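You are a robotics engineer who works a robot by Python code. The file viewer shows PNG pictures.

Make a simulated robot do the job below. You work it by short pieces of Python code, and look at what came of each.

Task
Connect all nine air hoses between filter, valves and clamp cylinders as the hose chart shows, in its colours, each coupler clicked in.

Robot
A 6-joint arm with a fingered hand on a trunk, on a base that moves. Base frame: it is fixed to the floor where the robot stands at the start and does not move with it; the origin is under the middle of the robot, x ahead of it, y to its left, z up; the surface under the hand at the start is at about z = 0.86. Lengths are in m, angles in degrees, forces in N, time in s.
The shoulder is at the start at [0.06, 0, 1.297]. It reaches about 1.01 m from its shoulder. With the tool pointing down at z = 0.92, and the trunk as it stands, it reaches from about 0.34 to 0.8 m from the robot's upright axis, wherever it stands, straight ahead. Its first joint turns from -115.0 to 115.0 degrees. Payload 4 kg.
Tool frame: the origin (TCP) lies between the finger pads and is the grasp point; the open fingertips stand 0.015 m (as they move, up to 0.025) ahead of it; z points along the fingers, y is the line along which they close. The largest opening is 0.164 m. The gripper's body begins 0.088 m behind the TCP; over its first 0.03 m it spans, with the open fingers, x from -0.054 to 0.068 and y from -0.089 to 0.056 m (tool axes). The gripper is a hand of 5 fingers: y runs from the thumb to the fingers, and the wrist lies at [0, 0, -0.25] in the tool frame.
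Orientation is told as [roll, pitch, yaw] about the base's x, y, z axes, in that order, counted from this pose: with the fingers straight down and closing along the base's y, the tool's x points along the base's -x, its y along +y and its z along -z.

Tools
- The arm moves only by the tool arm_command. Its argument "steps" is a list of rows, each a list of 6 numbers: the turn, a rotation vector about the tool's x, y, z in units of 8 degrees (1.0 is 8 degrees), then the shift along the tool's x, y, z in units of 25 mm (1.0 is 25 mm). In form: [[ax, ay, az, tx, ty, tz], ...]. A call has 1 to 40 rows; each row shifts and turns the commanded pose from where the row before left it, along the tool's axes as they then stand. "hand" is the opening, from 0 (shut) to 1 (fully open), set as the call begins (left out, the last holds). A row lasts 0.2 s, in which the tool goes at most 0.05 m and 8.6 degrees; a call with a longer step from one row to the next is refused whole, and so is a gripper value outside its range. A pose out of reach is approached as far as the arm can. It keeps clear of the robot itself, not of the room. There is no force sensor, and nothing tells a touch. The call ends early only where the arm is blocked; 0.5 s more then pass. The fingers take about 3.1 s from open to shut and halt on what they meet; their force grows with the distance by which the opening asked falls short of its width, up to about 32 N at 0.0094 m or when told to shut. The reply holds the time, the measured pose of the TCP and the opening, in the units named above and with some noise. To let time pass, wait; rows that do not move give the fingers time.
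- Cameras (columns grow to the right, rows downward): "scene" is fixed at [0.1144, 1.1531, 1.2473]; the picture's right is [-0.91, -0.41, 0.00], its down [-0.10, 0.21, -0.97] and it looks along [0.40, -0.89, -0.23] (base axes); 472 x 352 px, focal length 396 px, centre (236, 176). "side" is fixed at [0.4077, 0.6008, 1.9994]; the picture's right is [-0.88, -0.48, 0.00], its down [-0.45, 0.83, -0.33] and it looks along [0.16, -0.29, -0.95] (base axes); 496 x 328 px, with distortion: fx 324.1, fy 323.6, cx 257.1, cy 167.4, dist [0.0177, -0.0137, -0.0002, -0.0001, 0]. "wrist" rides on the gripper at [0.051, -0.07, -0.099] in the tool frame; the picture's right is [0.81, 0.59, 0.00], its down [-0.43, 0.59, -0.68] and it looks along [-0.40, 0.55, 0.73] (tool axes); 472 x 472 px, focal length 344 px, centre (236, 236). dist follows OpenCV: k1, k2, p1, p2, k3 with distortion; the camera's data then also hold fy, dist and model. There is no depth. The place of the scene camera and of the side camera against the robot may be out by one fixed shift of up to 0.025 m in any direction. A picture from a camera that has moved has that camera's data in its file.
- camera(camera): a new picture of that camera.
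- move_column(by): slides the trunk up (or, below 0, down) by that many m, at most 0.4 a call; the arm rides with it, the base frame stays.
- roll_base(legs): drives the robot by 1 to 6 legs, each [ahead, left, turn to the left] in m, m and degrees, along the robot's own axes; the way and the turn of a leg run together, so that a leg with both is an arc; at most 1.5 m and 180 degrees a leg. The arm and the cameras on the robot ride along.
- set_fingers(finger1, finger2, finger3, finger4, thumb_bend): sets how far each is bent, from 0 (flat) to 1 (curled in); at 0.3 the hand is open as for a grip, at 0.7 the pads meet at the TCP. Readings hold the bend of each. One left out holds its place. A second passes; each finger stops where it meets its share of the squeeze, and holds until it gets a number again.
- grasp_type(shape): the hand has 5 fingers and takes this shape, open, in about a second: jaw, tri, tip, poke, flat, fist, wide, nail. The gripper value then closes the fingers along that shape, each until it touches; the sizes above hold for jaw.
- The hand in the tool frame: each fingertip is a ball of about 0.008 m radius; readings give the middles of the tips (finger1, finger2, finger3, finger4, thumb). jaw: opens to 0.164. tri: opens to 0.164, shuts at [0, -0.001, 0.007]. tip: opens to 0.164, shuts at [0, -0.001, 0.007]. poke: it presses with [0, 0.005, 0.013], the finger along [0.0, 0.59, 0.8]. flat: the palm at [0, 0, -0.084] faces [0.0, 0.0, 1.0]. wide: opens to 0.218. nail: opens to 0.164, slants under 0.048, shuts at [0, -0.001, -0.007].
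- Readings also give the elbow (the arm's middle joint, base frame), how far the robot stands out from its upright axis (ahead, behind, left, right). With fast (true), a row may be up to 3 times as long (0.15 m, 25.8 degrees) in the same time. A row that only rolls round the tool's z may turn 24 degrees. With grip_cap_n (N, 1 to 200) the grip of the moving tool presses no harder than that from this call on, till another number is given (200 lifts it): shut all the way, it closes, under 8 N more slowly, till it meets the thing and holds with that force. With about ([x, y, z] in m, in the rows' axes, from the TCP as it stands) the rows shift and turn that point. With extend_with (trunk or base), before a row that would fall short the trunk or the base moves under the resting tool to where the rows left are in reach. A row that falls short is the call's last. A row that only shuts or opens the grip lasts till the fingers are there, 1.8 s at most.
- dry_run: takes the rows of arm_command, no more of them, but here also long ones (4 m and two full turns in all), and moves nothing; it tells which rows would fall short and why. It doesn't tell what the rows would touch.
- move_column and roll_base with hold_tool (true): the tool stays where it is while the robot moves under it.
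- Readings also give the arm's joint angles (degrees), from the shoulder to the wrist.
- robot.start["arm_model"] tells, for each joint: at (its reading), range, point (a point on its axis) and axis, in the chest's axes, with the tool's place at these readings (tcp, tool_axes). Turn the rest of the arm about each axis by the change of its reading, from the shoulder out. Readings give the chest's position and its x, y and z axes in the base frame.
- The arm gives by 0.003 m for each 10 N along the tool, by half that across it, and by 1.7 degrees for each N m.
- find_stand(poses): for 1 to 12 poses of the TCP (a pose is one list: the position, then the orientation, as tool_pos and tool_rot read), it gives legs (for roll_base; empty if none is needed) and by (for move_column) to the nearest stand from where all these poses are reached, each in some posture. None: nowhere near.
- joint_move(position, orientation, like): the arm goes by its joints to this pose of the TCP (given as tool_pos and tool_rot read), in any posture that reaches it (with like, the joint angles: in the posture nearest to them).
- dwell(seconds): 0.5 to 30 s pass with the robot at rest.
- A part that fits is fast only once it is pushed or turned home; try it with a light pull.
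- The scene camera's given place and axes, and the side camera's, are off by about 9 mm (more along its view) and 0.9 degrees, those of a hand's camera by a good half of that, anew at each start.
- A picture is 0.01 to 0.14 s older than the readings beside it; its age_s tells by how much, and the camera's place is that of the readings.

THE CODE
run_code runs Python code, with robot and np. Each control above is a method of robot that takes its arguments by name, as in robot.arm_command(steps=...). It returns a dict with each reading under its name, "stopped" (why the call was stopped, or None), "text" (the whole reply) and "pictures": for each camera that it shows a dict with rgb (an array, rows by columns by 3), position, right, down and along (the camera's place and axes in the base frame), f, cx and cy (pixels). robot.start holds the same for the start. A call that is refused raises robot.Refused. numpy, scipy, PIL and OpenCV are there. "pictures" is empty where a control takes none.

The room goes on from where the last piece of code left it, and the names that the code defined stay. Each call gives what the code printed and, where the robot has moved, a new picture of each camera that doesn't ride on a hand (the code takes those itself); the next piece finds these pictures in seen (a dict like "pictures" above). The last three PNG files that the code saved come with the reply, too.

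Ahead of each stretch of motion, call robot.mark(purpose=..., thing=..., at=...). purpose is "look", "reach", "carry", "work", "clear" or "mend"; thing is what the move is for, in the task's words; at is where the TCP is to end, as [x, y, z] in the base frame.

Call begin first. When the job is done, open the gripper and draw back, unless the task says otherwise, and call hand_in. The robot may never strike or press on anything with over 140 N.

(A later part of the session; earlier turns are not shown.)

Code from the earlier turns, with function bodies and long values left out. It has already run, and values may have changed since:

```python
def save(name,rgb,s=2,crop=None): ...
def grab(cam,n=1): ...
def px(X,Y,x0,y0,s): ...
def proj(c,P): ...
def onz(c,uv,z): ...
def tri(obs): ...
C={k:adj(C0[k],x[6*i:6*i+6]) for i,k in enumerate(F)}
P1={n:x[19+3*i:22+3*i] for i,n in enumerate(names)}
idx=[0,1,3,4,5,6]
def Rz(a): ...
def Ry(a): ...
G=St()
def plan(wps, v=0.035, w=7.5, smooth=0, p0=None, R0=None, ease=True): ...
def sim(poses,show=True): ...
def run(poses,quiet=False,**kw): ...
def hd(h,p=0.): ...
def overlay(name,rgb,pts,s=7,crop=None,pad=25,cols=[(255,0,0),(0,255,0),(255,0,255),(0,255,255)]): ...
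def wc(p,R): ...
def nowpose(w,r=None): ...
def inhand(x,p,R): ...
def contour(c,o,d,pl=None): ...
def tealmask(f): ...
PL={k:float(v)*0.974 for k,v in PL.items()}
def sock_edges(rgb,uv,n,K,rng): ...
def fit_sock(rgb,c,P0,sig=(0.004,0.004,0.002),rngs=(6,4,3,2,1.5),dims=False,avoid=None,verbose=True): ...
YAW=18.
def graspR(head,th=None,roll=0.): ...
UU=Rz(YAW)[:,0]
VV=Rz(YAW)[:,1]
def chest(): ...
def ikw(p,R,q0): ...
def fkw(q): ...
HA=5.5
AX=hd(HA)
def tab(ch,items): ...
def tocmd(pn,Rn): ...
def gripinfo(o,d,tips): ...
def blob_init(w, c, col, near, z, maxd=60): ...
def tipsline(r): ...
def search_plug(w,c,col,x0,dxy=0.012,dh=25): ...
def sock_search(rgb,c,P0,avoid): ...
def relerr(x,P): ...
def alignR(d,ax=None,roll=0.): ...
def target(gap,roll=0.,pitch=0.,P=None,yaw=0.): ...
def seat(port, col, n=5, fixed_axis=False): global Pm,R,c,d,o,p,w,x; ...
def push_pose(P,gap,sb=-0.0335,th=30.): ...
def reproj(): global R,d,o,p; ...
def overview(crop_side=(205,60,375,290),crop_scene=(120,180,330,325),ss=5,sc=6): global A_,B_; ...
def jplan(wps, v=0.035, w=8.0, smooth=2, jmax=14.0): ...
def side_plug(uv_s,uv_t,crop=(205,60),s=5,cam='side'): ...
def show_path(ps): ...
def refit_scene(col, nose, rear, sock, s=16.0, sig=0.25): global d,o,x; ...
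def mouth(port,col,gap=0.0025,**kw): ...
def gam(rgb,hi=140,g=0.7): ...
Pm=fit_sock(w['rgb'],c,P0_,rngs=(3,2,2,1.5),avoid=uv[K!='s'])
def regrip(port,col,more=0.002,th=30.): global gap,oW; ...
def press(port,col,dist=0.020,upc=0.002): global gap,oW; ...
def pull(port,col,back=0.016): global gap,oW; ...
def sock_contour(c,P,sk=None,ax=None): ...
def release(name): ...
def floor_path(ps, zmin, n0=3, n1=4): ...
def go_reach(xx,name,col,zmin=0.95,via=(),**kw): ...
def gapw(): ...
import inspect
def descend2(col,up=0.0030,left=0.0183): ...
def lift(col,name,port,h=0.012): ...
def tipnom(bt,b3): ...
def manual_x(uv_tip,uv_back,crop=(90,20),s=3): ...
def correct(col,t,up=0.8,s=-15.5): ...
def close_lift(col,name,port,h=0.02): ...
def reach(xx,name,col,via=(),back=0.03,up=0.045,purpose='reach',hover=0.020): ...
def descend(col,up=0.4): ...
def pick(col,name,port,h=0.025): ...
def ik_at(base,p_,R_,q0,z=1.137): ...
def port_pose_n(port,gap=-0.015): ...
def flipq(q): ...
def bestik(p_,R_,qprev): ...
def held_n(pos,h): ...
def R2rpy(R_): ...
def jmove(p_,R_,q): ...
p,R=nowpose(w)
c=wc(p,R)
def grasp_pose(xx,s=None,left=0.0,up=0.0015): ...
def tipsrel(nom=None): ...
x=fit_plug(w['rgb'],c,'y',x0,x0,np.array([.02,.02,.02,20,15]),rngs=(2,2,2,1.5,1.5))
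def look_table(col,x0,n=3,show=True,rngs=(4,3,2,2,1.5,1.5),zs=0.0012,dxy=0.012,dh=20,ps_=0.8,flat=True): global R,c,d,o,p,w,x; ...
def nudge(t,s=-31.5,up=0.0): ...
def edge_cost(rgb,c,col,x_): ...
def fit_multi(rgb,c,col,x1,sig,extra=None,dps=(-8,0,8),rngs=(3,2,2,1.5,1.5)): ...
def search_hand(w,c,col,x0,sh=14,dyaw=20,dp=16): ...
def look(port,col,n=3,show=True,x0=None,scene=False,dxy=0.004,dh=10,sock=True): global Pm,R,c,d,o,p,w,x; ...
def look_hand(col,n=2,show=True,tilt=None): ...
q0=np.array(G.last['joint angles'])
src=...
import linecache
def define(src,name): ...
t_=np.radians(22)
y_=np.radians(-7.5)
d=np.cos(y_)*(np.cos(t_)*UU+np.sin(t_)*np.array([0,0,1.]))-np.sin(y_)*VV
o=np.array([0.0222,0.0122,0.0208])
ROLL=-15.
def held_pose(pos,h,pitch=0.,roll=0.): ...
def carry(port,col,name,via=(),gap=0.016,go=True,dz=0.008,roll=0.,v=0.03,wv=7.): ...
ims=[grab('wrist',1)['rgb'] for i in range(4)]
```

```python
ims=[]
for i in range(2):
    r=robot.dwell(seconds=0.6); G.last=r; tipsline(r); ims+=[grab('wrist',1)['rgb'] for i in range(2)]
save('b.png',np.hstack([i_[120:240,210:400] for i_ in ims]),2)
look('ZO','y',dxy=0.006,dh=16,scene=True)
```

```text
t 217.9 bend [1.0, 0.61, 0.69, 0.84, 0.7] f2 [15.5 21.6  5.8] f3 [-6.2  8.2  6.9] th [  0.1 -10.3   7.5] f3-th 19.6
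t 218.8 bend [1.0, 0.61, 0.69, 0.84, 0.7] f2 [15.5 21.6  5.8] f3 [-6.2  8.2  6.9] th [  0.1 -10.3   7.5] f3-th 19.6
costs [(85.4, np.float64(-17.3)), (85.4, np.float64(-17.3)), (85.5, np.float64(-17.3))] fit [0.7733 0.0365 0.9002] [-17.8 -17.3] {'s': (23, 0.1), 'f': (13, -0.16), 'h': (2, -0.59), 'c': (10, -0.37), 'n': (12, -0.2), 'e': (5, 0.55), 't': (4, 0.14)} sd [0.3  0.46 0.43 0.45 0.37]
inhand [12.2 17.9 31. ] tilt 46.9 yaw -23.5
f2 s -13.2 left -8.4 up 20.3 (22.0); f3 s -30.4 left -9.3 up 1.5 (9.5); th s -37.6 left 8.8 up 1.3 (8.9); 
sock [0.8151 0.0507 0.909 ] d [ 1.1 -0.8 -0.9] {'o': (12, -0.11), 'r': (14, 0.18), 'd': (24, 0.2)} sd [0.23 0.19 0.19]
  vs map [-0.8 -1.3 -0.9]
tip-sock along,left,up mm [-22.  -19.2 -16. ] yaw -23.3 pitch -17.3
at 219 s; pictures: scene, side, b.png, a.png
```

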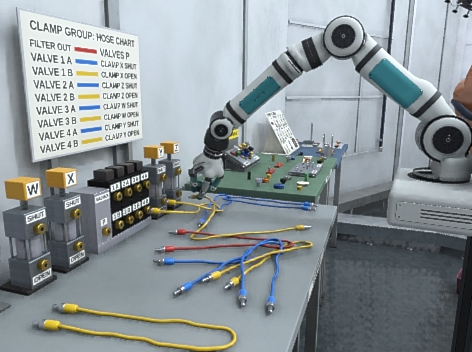

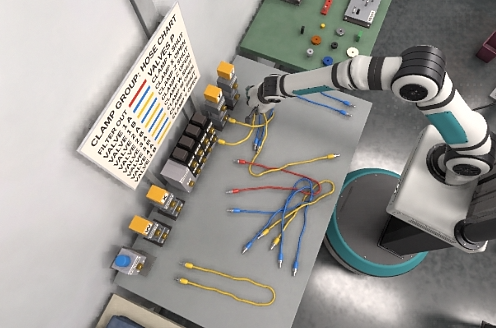

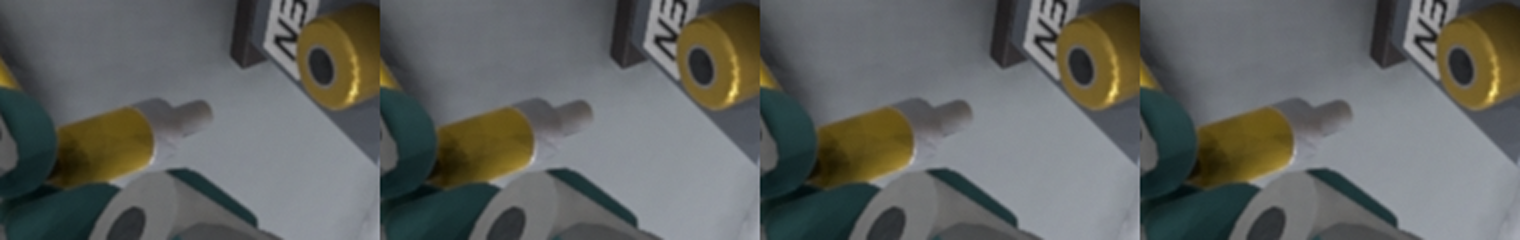

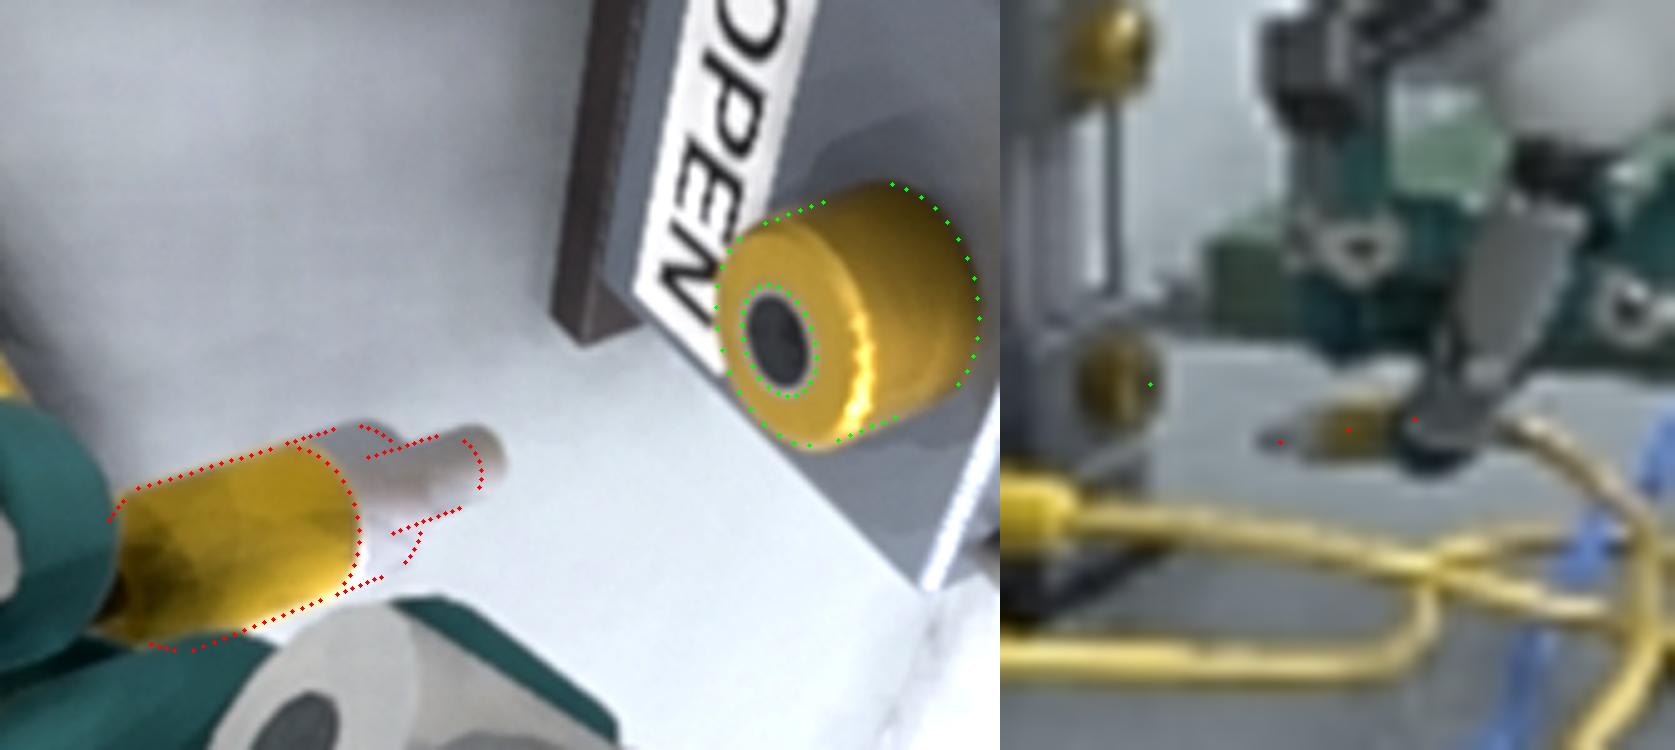

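```python
src=inspect.getsource(look).replace("return np.r_[v@lv/SIGL,(v-(v@lv)*lv)/0.0012]","return np.r_[v@lv/SIGL,(v-(v@lv)*lv)/(1.5*SIGL)]")
define(src,'look'); SIGL=0.004
x0=x.copy(); x0[3]+=6; x0[4]+=6
look('ZO','y',x0=x0,dxy=0.004,dh=10,scene=True)
```

```text
costs [(61.5, np.float64(-12.9)), (61.6, np.float64(-12.9)), (61.6, np.float64(-12.9))] fit [0.774  0.0364 0.9001] [-12.3 -12.9] {'s': (22, -0.01), 'f': (15, -0.05), 'h': (0, None), 'c': (11, -0.22), 'n': (16, 0.03), 'e': (6, 0.02), 't': (7, -0.01)} sd [0.34 0.51 0.48 0.27 0.26]
inhand [12.7 18.3 31.4] tilt 40.2 yaw -20.3
f2 s -12.1 left -6.9 up 21.9 (23.0); f3 s -31.2 left -7.6 up 5.1 (9.1); th s -37.5 left 10.9 up 4.8 (11.9); 
sock [0.8153 0.0505 0.9089] d [ 1.3 -1.  -1.1] {'o': (12, -0.13), 'r': (14, 0.17), 'd': (24, 0.22)} sd [0.23 0.19 0.19]
  vs map [-0.6 -1.5 -1.1]
tip-sock along,left,up mm [-20.2 -17.2 -14.2] yaw -17.8 pitch -12.9
at 219 s; pictures: a.png
```

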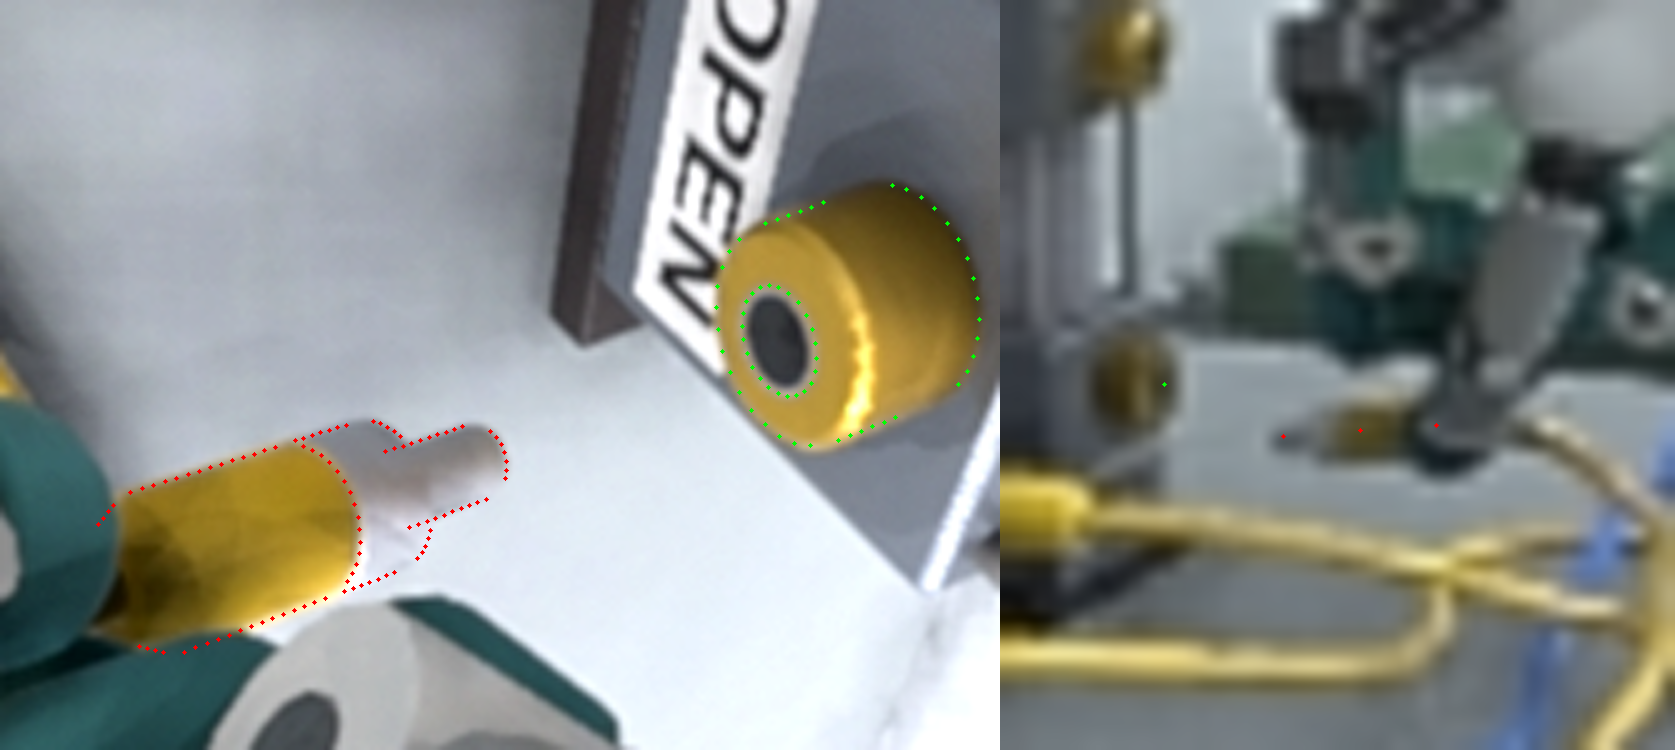

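```python
q0=np.array(G.last['joint angles'])
for ya in (0,4):
  for roll in (-15,-22,-28,-34):
    out=[]
    for g in (0.012,-0.025):
        pn,Rn=target(g,roll=roll,yaw=ya); q,e=ikw(pn,Rn,q0); out.append(q[idx].round(0))
    cam=pn+Rn@np.array([0.051,-0.07,-0.099]); print(ya,roll,*out,'cam rel sock',(Rz(HA).T@(cam-Pm)*1e3).round(0),'z',(Rz(HA).T@Rn[:,2]).round(2))
print('now roll',np.degrees(np.arcsin((R@-VV)[2])))
```

```text
0 -15 [  -3.   36.  103.  214.   -5. -169.] [  -3.   40.   95.  199.   -8. -153.] cam rel sock [-105.   87.   87.] z [ 0.61  0.02 -0.8 ]
0 -22 [ -6.  36. 103. 126.  -6. -83.] [  -6.   40.   95.  147.   -8. -104.] cam rel sock [-105.   96.   75.] z [ 0.6  -0.08 -0.79]
0 -28 [ -8.  36. 103. 105. -11. -64.] [ -8.  41.  95. 121. -13. -81.] cam rel sock [-105.  104.   65.] z [ 0.6  -0.16 -0.78]
0 -34 [-10.  37. 103.  98. -17. -59.] [-10.  42.  95. 109. -18. -71.] cam rel sock [-105.  110.   53.] z [ 0.6  -0.24 -0.76]
4 -15 [ -1.  36. 103.  55.   7. -14.] [  -2.   40.   95.  216.  -10. -175.] cam rel sock [-110.   77.   87.] z [ 0.6   0.06 -0.8 ]
4 -22 [  -4.   36.  103.  158.   -3. -120.] [  -4.   40.   95.  169.   -7. -131.] cam rel sock [-111.   87.   75.] z [ 0.61 -0.04 -0.79]
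4 -28 [ -6.  36. 104. 105.  -8. -68.] [ -6.  40.  96. 127.  -9. -91.] cam rel sock [-112.   94.   65.] z [ 0.61 -0.12 -0.78]
4 -34 [ -9.  37. 104.  93. -14. -58.] [ -9.  41.  96. 108. -14. -74.] cam rel sock [-112.  100.   53.] z [ 0.62 -0.2  -0.76]
now roll -14.92343404769759
at 219 s; pictures: none, as the robot has not moved
```

```python
def mouth(port,col,gap=0.0025,v=0.007,wv=4,**kw):
    pn,Rn=target(gap,**kw)
    ps=plan([(pn-AX*0.003,Rn),(pn,Rn)],v=v,w=wv,smooth=0.7); Q,e=sim(ps); assert np.abs(Q[:,4]).max()<165 and e<0.1
    r=run(ps); tipsline(r)
    look(port,col,dxy=0.005,dh=14,scene=(port!='F'))
mouth('ZO','y',gap=0.010,roll=-25,pitch=-4)
```

```text
rows 7 min [  -8.   36.    0.   91.  143.  -28. -102.] max [ -7.  40.   0. 100. 154. -13. -97.] end [  -7.   37.    0.  100.  143.  -13. -102.] err 0.0 maxstep 3.1
t 220.9 stopped None pos [0.7456, 0.0493, 0.9246] err mm [-0.1  1.1 -0.5] deg [-0.2 -0.   0.1] q [-6.7, 36.5, 0.0, 99.9, 142.9, -12.6, -101.7]
t 220.9 bend [1.0, 0.61, 0.69, 0.84, 0.7] f2 [15.5 21.6  5.8] f3 [-6.2  8.2  6.9] th [  0.1 -10.3   7.5] f3-th 19.6
costs [(72.2, np.float64(-15.0)), (72.3, np.float64(-15.0)), (107.8, np.float64(-11.6))] fit [0.7802 0.0371 0.9045] [ -9.8 -15. ] {'s': (11, 0.07), 'f': (14, -0.01), 'h': (0, None), 'c': (14, -0.24), 'n': (14, 0.16), 'e': (9, -0.07), 't': (7, 0.02)} sd [0.84 0.7  0.66 0.27 0.27]
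inhand [ 2.4 19.4 36.4] tilt 58.8 yaw -28.0
f2 s -18.1 left -7.3 up 27.1 (28.1); f3 s -31.4 left -7.6 up 5.3 (9.3); th s -40.0 left 10.0 up 5.2 (11.3); 
sock [0.817  0.0506 0.9093] d [ 1.5 -0.8 -0.7] {'o': (11, -0.48), 'r': (14, 0.06), 'd': (24, 0.39)} sd [0.39 0.22 0.21]
  vs map [ 1.1 -1.4 -0.7]
tip-sock along,left,up mm [-15.7 -16.  -11. ] yaw -15.3 pitch -15.0
at 221 s; pictures: scene, side, a.png
```

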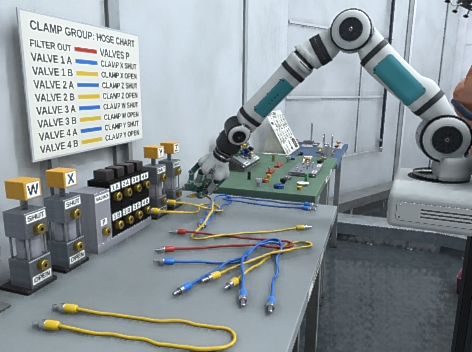

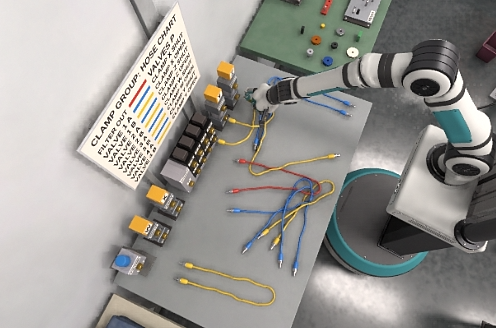

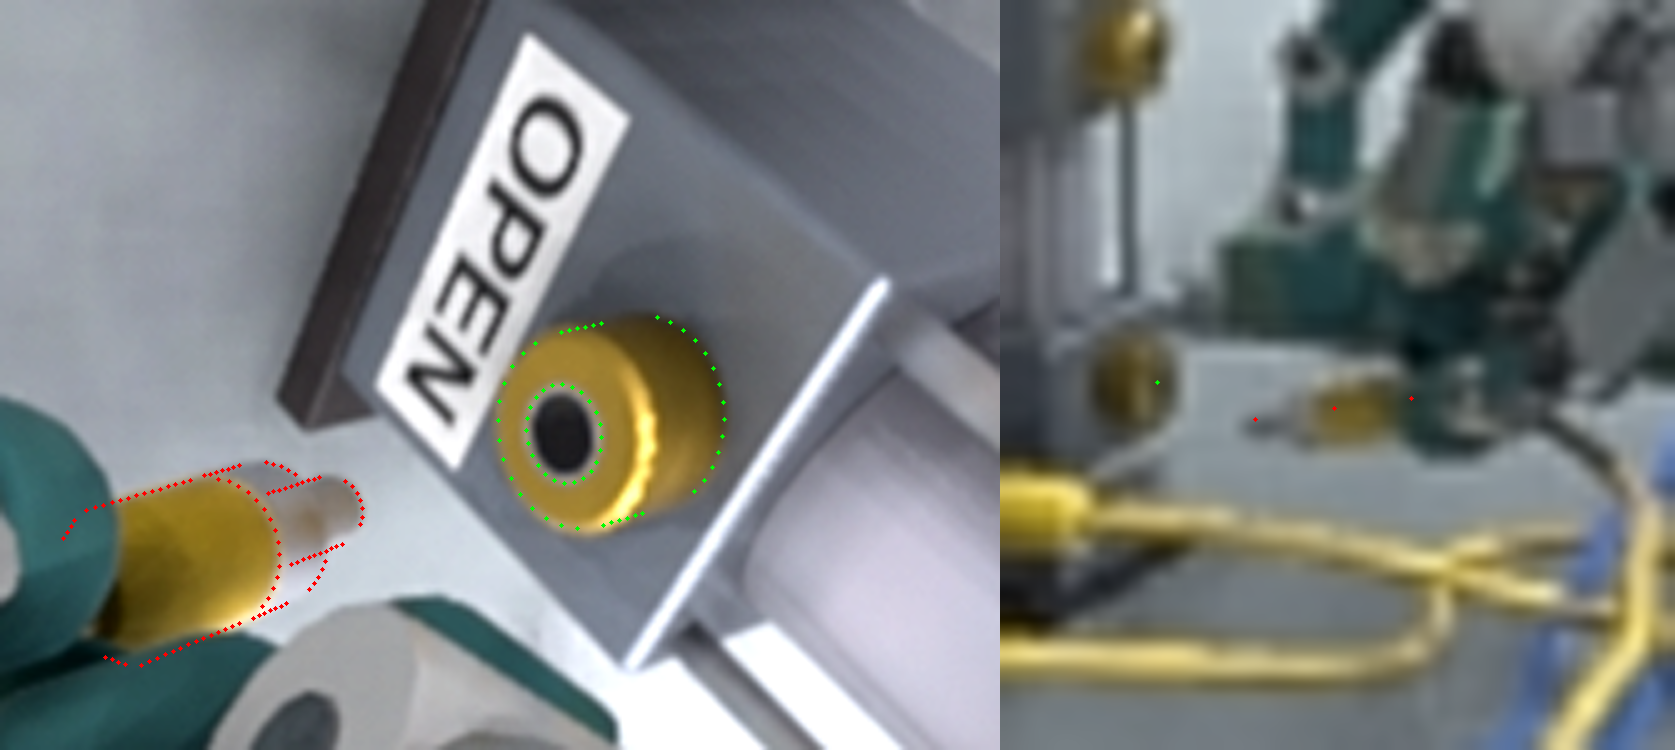

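```python
def tip_err():
    q=x[:3]+(PL['s_tip']-0.002)*hd(*x[3:]); v=Rz(HA).T@(q-Pm); v[0]+=0.002; return v
def shift_to(port,col,along=-0.003,v=0.007,scene=True):
    e=tip_err(); dv=Rz(HA)@(np.array([along,0,0])-e); print('shift',(Rz(HA).T@dv*1e3).round(1))
    wps=[(G.p+dv,G.R)]
    if np.linalg.norm(dv)>0.008: wps=[(G.p+dv-AX*0.003,G.R)]+wps
    r=run(plan(wps,v=v,smooth=0.7)); tipsline(r)
    look(port,col,dxy=0.004,dh=10,scene=scene and port!='F'); print('entry err',(tip_err()*1e3).round(1))
shift_to('ZO','y',along=-0.004)
```

```text
shift [11.6 15.5 10.5]
t 222.4 stopped None pos [0.7569, 0.0644, 0.9351] err mm [ 1.2 -0.3 -0.5] deg [-0.2 -0.   0.1] q [-8.3, 36.8, 0.0, 97.2, 145.8, -15.1, -103.6]
t 222.4 bend [1.0, 0.61, 0.69, 0.84, 0.7] f2 [15.5 21.6  5.8] f3 [-6.2  8.2  6.9] th [  0.1 -10.3   7.5] f3-th 19.6
costs [(81.2, np.float64(-14.6)), (86.4, np.float64(-21.3)), (90.2, np.float64(-24.3))] fit [0.7908 0.0558 0.9153] [ -6.4 -14.6] {'s': (18, -0.05), 'f': (15, 0.0), 'h': (0, None), 'c': (7, 0.1), 'n': (15, -0.18), 'e': (8, -0.08), 't': (7, 0.11)} sd [0.73 0.6  0.56 0.29 0.25]
inhand [ 4.3 18.5 36.2] tilt 56.4 yaw -25.6
f2 s -17.2 left -7.7 up 26.5 (27.6); f3 s -31.4 left -7.7 up 5.2 (9.3); th s -39.2 left 10.2 up 5.1 (11.4); 
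sock [0.8187 0.0485 0.9082] d [ 2.7 -2.1 -1.7] {'o': (12, -0.38), 'r': (6, 0.08), 'd': (9, 0.22)} sd [0.49 0.34 0.31]
  vs map [ 2.8 -3.5 -1.7]
tip-sock along,left,up mm [-4.3  5.2  1. ] yaw -11.9 pitch -14.6
entry err [-4.2  5.6  1.5]
at 223 s; pictures: scene, side, a.png
```

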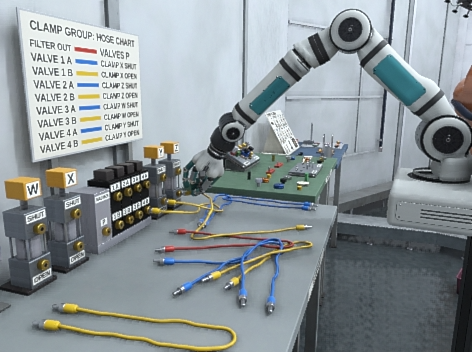

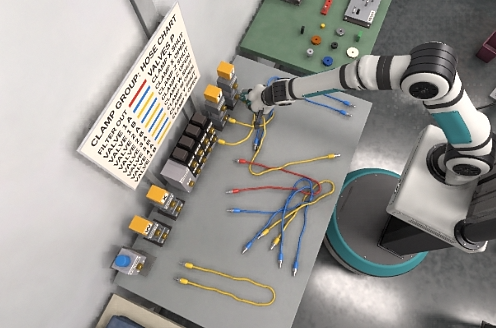

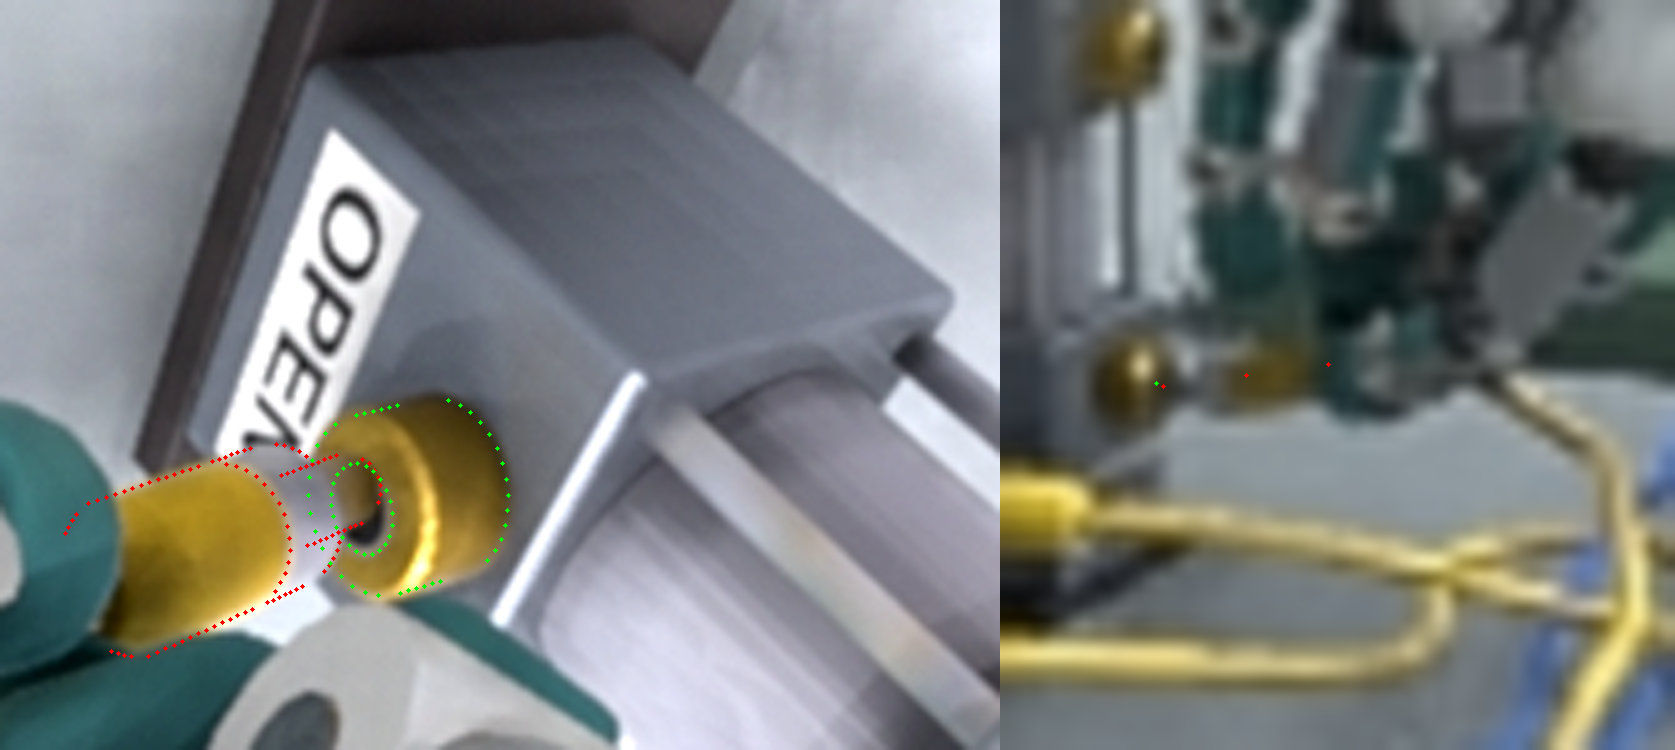

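```python
def slide_sock(Pref,k=0.85):
    global Pm
    v=Pm-c['t']; v/=np.linalg.norm(v); Pm=Pm+v*((Pref-Pm)@v)*k
slide_sock(np.array([0.8157,0.0506,0.9092])); print(Pm.round(4)); e=tip_err(); print((e*1e3).round(1))
robot.mark(purpose='work',thing='push yellow hose coupler into Z OPEN',at=[float(v) for v in G.p+AX*0.015])
dv=Rz(HA)@(np.array([-0.002,0,0.0003])-e); dd=hd(*x[3:]); mid_=(dd+AX)/2
r=run(plan([(G.p+dv,G.R),(G.p+dv+mid_*0.0065,G.R)],v=0.003,smooth=0.5)); tipsline(r)
look('ZO','y',dxy=0.004,dh=10,scene=True); slide_sock(np.array([0.8157,0.0506,0.9092])); print((tip_err()*1e3).round(1))
```

```text
[0.8165 0.0502 0.9097]
[-2.3  3.7  0. ]
t 224.6 stopped None pos [0.7627, 0.0604, 0.9338] err mm [ 0.  -0.6 -1.2] deg [-0.2 -0.   0.1] q [-7.7, 37.6, 0.0, 96.0, 147.6, -15.3, -105.8]
t 224.6 bend [1.0, 0.61, 0.7, 0.84, 0.7] f2 [15.5 21.6  5.8] f3 [-3.6  6.7  5.8] th [ 0.1 -7.7  5.5] f3-th 14.9
costs [(118.8, np.float64(-8.4)), (119.4, np.float64(-4.0)), (120.5, np.float64(-12.6))] fit [0.7983 0.0535 0.9165] [-10.1  -8.4] {'s': (0, None), 'f': (4, 0.15), 'h': (0, None), 'c': (5, 0.2), 'n': (14, -0.25), 'e': (6, -0.14), 't': (7, 0.12)} sd [1.9  1.49 1.41 0.44 0.7 ]
inhand [ 7.4 19.2 34.8] tilt 52.8 yaw -32.0
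f2 s -15.3 left -9.3 up 24.3 (26.0); f3 s -31.4 left -9.6 up 6.2 (11.4); th s -39.9 left 2.5 up 5.6 (6.2); 
sock [0.8184 0.0487 0.9079] d [ 3.3 -2.1 -2. ] {'o': (10, -0.1), 'r': (4, 0.22), 'd': (4, 0.11)} sd [0.59 0.38 0.38]
  vs map [ 2.5 -3.3 -2. ]
tip-sock along,left,up mm [3.2 0.3 5.1] yaw -15.6 pitch -8.4
[ 5.2 -0.9  3.9]
at 225 s; pictures: scene, side, a.png
```

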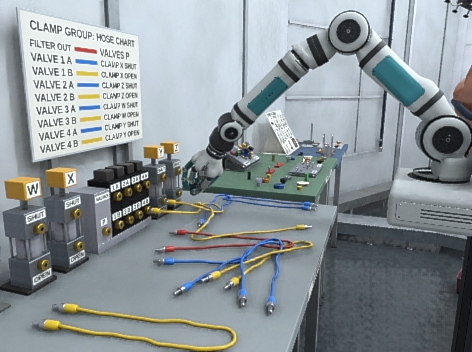

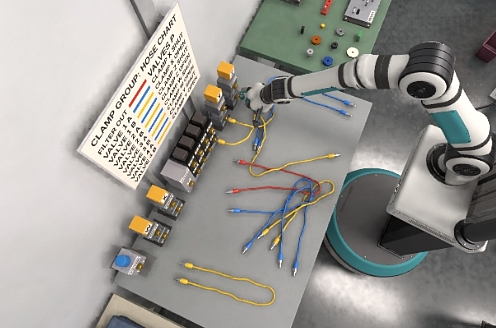

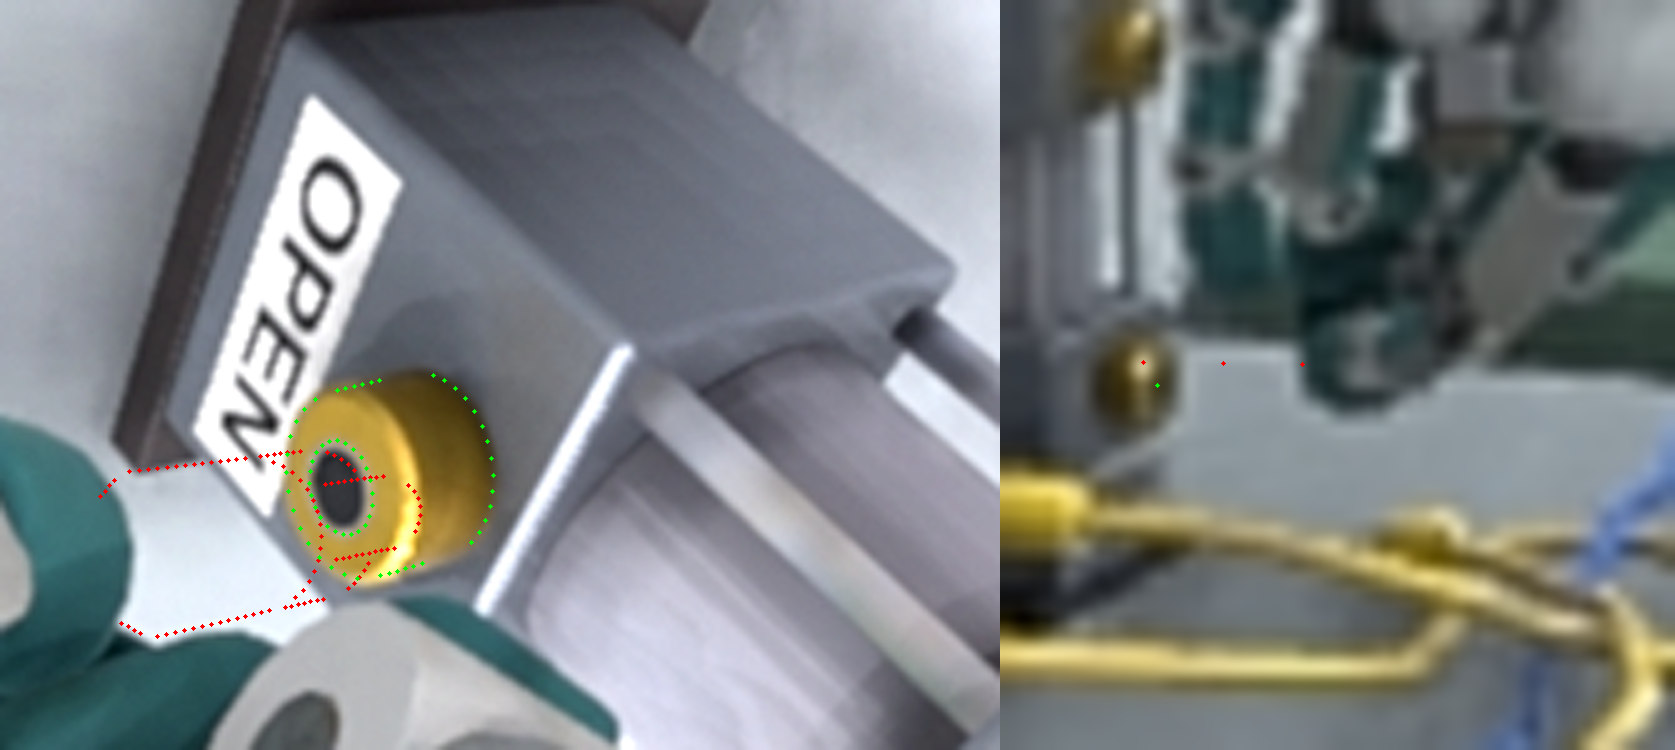

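```python
w=grab('wrist',3); p,R=nowpose(w); c=wc(p,R); save('a.png',w['rgb'],2)
a=grab('scene',8); save('b.png',a['rgb'],12,(160,180,250,245))
a=grab('side',8); save('c.png',a['rgb'],12,(215,85,300,170))
```

```text
at 225 s; pictures: a.png, b.png, c.png
```

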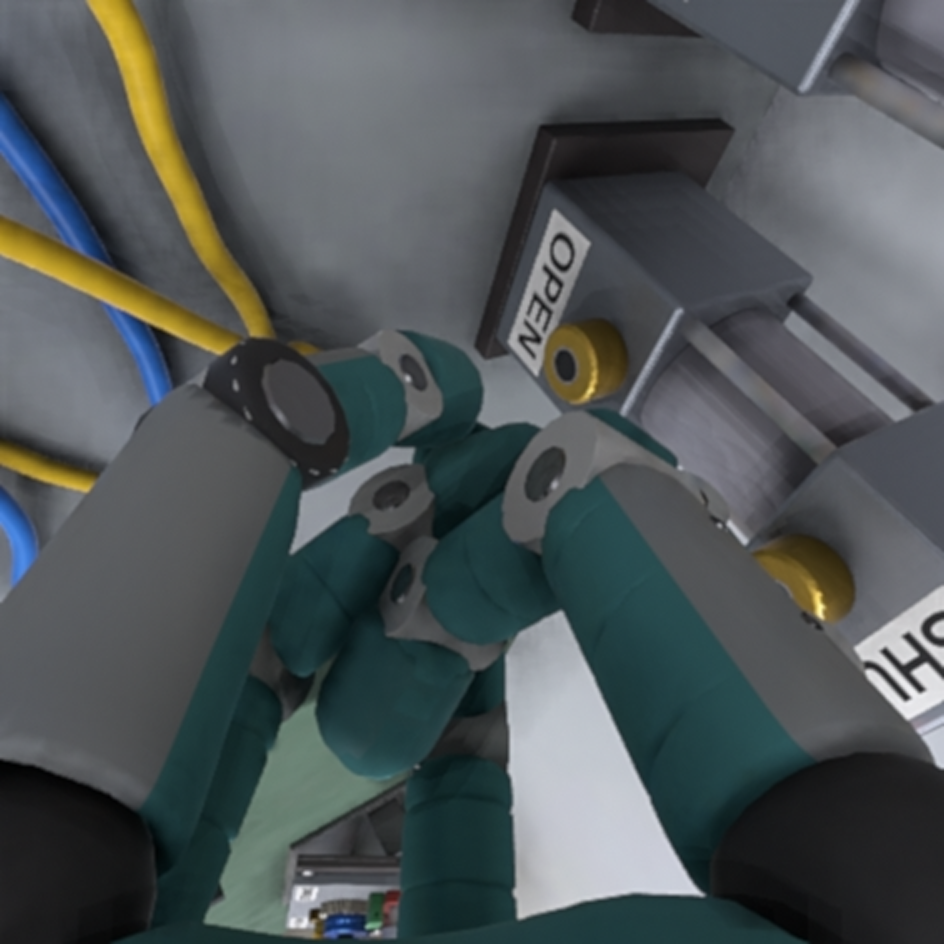

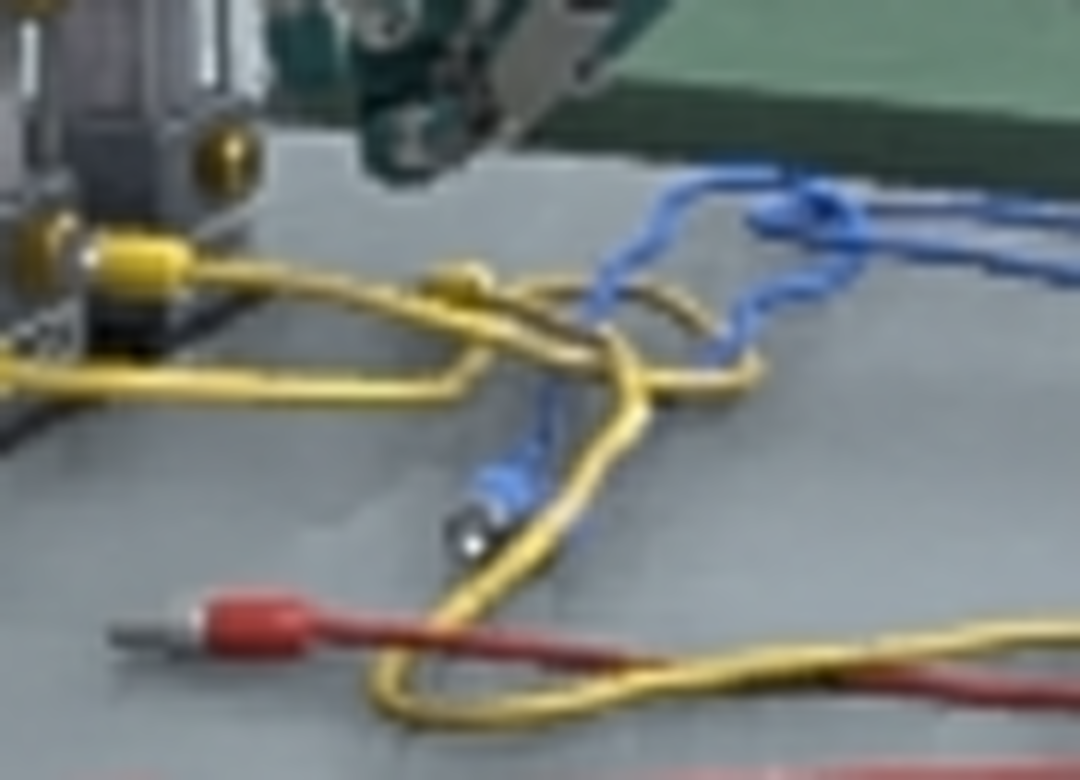

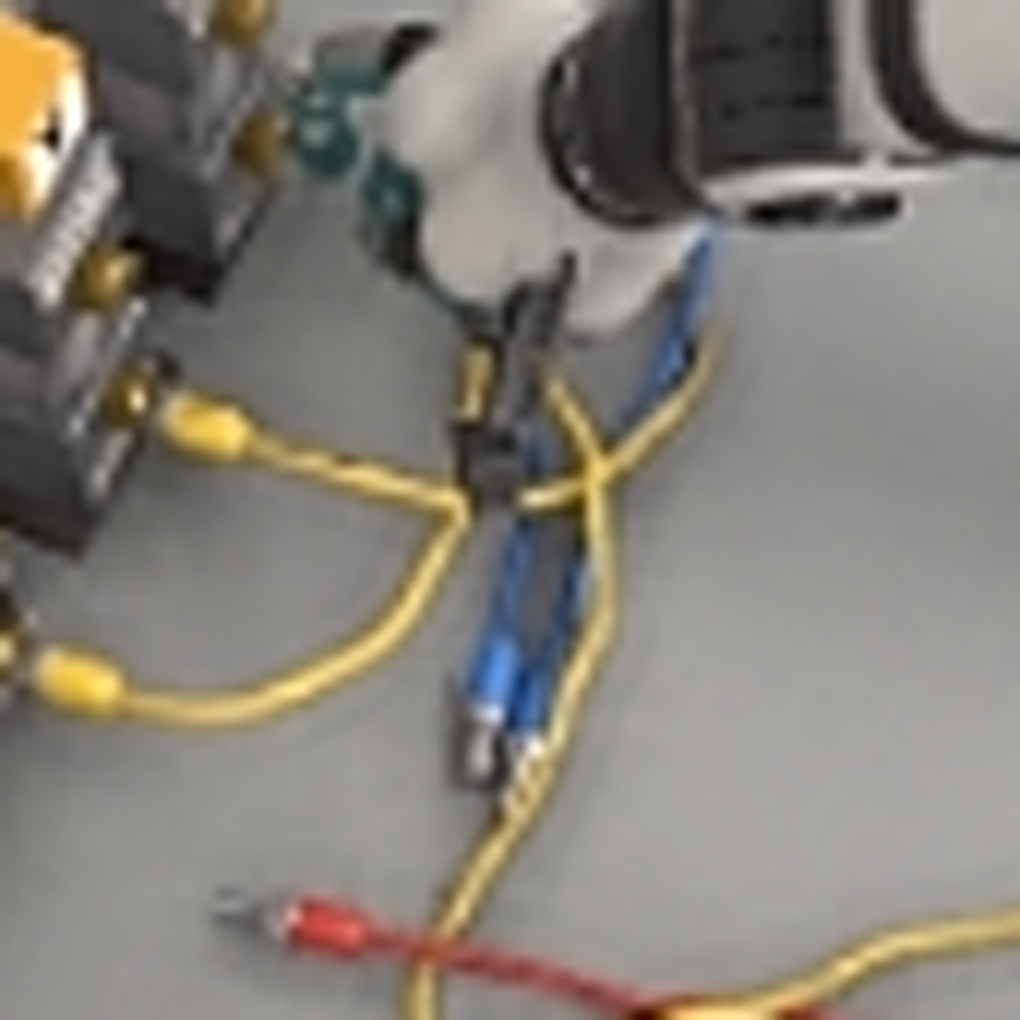

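```python
for z in (0.869,0.874): print(onz(C['scene'],px(455,285,160,180,12),z).round(4))
for uv_w,uv_s in (((10,120),(600,330)),((120,172),(545,310))): print(tri([(c,np.array(uv_w,float)),(C['scene'],px(*uv_s,160,180,12))]).round(4))
def setyaw(y):
    global YAW,UU,VV
    YAW=y; UU=np.array([np.cos(np.radians(y)),np.sin(np.radians(y)),0]); VV=np.array([-UU[1],UU[0],0])
print(VV); setyaw(4.); TH=26.; GROLL=-4.5
OPEN=dict(finger2=0.672,finger3=0.662,thumb_bend=0.617); SHUT=dict(finger2=0.705,finger3=0.70,thumb_bend=0.69)
MID=-0.005*VV+np.array([0,0,0.007]); SG=-0.009
def tips3(b):
    th_,f3_=tipnom(b['thumb_bend'],b['finger3']); f2_=tipnom(0.6,b['finger2'])[1]*[-1,1,1]; return np.array([f2_,f3_,th_])
def grasp_pose(xx,s=None,left=0.0,up=0.0034):
    s=SG if s is None else s
    h=xx[3]; Rg=Rz(h)@Ry(-xx[4])@graspR(0,TH,GROLL); lf=np.cross([0,0,1.],hd(h))
    return xx[:3]+s*hd(h,xx[4])+left*lf+[0,0,up]-Rg@MID,Rg
def tipsrel(nom=None):
    dd=hd(x[3],x[4]); lf=np.cross([0,0,1.],hd(x[3])); up=np.cross(dd,lf)
    T=np.array(G.last['fingertips'])[[1,2,4]] if nom is None else tips3(nom)
    T=T@R.T+p-x[:3]
    return np.array([[t@dd,t@lf,t@up] for t in T])*1e3
xt=np.array([0,0,0,0,0.]); pg,Rg=grasp_pose(xt); print(((tips3(OPEN)@Rg.T+pg)*1e3).round(1))
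```

```text
[0.7741 0.011  0.869 ]
[0.7657 0.0255 0.874 ]
[0.6995 0.0698 0.8814]
[0.7399 0.0331 0.8718]
[-0.30901699  0.95105652  0.        ]
[[ -0.8 -14.7   8.6]
 [-16.8 -18.2   1. ]
 [-10.6  19.8   1.1]]
at 225 s; pictures: none, as the robot has not moved
```

```python
FLIP=False
q0=np.array(G.last['joint angles']); pa=np.array([0.67,0.055,0.99]); qa=ikw(pa,G.R,q0)[0]
xx=np.array([0.772,0.013,0.871,325,-5.]); pg,Rg=grasp_pose(xx); pb=pg+[-0.05,0.015,0.075]; qb=bestik(pb,Rg,q0); print(qa.round(0),qb.round(0),bestik(pg,Rg,q0).round(0))
CAMT=np.array([0.051,-0.07,-0.099])
for k in np.linspace(0,1,9):
    a_,b_=fkw(qa+(qb-qa)*k); print(a_.round(3),(a_+b_@CAMT).round(3))
print('cam at grasp',(pg+Rg@CAMT).round(3))
```

```text
[  -9.   21.    0.  114.  144.  -15. -101.] [ -9.  37.   0.  89. -25.  44. 146.] [ -7.  51.   0.  77. -26.  42. 145.]
[0.67  0.055 0.99 ] [0.596 0.144 1.053]
[0.716 0.074 1.013] [0.641 0.16  1.078]
[0.744 0.106 1.028] [0.667 0.181 1.104]
[0.752 0.141 1.028] [0.68  0.2   1.121]
[0.744 0.164 1.014] [0.69  0.21  1.125]
[0.727 0.166 0.991] [0.701 0.208 1.112]
[0.711 0.142 0.966] [0.717 0.19  1.088]
[0.703 0.094 0.952] [0.738 0.151 1.065]
[0.71  0.031 0.957] [0.763 0.094 1.06 ]
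cam at grasp [0.813 0.079 0.985]
at 225 s; pictures: none, as the robot has not moved
```

```python
robot.mark(purpose='mend',thing='yellow hose coupler (slipped out)',at=[float(v) for v in pg])
r=robot.set_fingers(finger3=OPEN['finger3'],thumb_bend=OPEN['thumb_bend']); G.last=r; tipsline(r)
ps=plan([(G.p+[-0.03,0,0.015],G.R,0.015),(pa,G.R,0.03)],smooth=1); sim(ps); r=run(ps)
r=jmove(pb,Rg,qb); tipsline(r)
w=grab('wrist',3); p,R=nowpose(w); c=wc(p,R); save('a.png',w['rgb'],2)
```

```text
t 226.3 bend [1.0, 0.61, 0.66, 0.84, 0.61] f2 [15.5 21.6  5.8] f3 [-9.4 13.   7.1] th [ -0.2 -26.    5.7] f3-th 40.1
rows 6 min [  -9.   21.    0.   97.  144.  -15. -105.] max [  -8.   37.    0.  114.  147.  -15. -101.] end [  -9.   21.    0.  114.  144.  -15. -101.] err 0.0 maxstep 4.7
t 228.0 stopped None pos [0.6705, 0.0547, 0.9914] err mm [ 0.5 -0.3  1.4] deg [-0.1 -0.1  0.1] q [-8.6, 20.4, 0.0, 114.3, 143.9, -14.6, -101.4]
t 234.7 None q [-9.3, 36.8, 0.0, 89.2, -25.5, 44.3, 146.1] err [ 0.3  0.  -0.4] [-0.  -0.1  0. ]
t 234.7 bend [1.0, 0.61, 0.66, 0.84, 0.61] f2 [15.5 21.6  5.8] f3 [-9.4 13.   7.1] th [  0.1 -26.1   8. ] f3-th 40.2
at 235 s; pictures: scene, side, a.png
```

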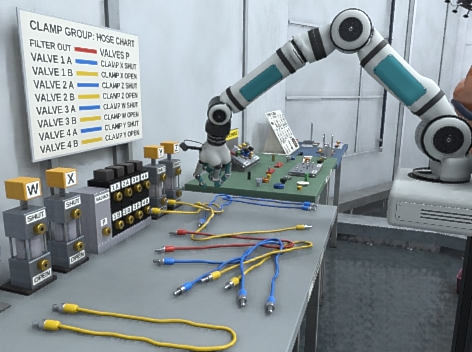

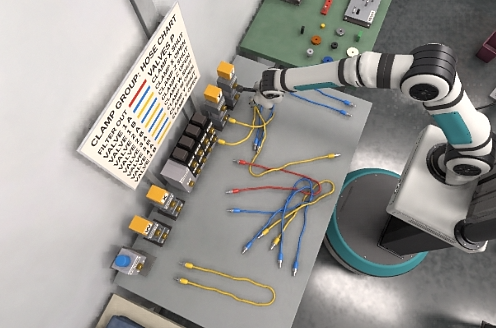

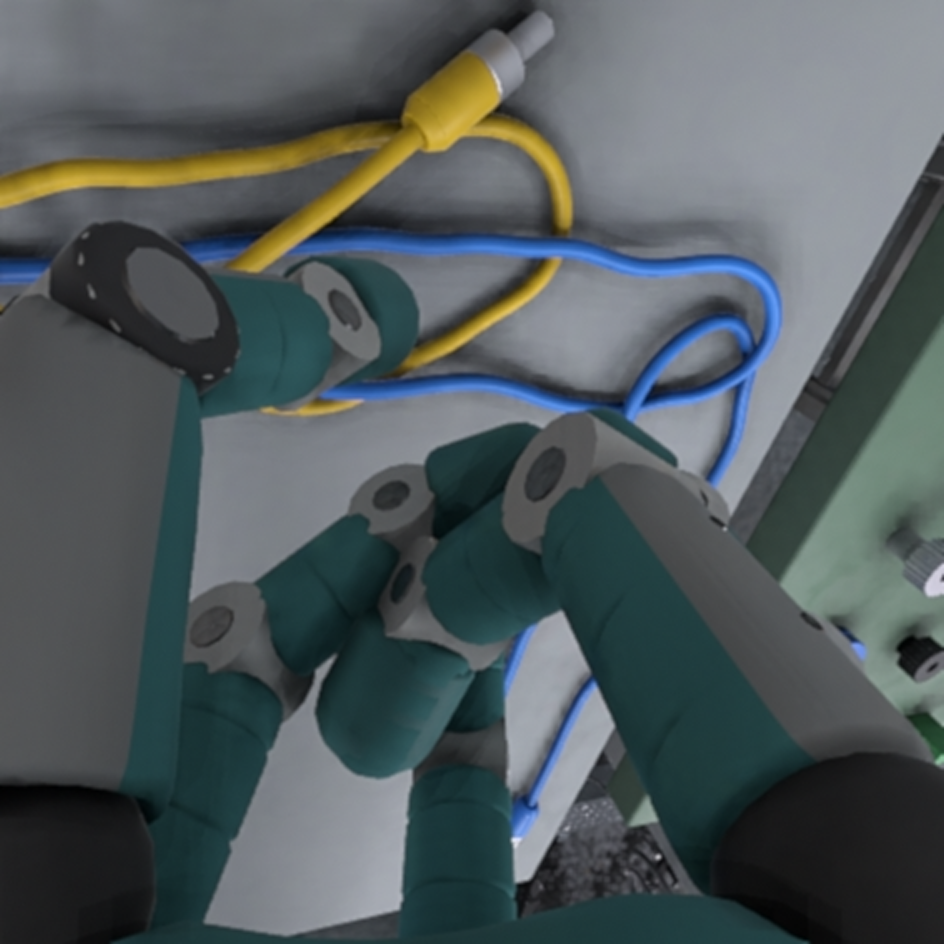

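```python
a_=onz(c,px(478,75,0,0,2),0.8705); b_=onz(c,px(545,20,0,0,2),0.866); x0=np.r_[a_,np.degrees(np.arctan2(*(b_-a_)[[1,0]]))%360,-10]
x=fit_multi(w['rgb'],c,'y',x0,np.array([.02,.02,.02,20,15]),rngs=(4,3,2,2,1.5)); print('tip',(x[:3]+PL['s_tip']*hd(*x[3:])).round(4))
overlay('a.png',w['rgb'],[contour(c,x[:3],hd(*x[3:]))[0]],s=8,crop=(180,0,300,100))
o,d=inhand(x,p,R)
pg,Rg=grasp_pose(x); print(pg.round(3),'cam',(pg+Rg@CAMT).round(3),'rel ZS',(Rz(HA).T@(pg+Rg@CAMT-P1['ZS'])*1e3).round(0))
a=grab('scene',8); save('b.png',a['rgb'],10,(140,115,250,215))
print(proj(C['scene'],np.array([p+R@CAMT,pg+Rg@CAMT,P1['ZS']])))
```

```text
costs [(37.0, np.float64(-13.3)), (37.1, np.float64(-13.3)), (37.2, np.float64(-13.3))] fit [0.772  0.019  0.8724] [323.2 -13.3] {'s': (22, -0.02), 'f': (15, 0.24), 'h': (8, 0.29), 'c': (14, -0.32), 'n': (20, -0.13), 'e': (10, -0.46), 't': (7, 0.29)} sd [0.07 0.27 0.68 0.15 0.48]
tip [0.7906 0.0051 0.8669]
a.png crop (180, 0, 300, 100) s 8
[0.761 0.022 0.885] cam [0.827 0.074 0.986] rel ZS [13. 20.  1.]
[[186.96765987 151.49967263]
 [173.35750324 171.82370792]
 [179.89860709 171.27642693]]
at 235 s; pictures: a.png, b.png
```

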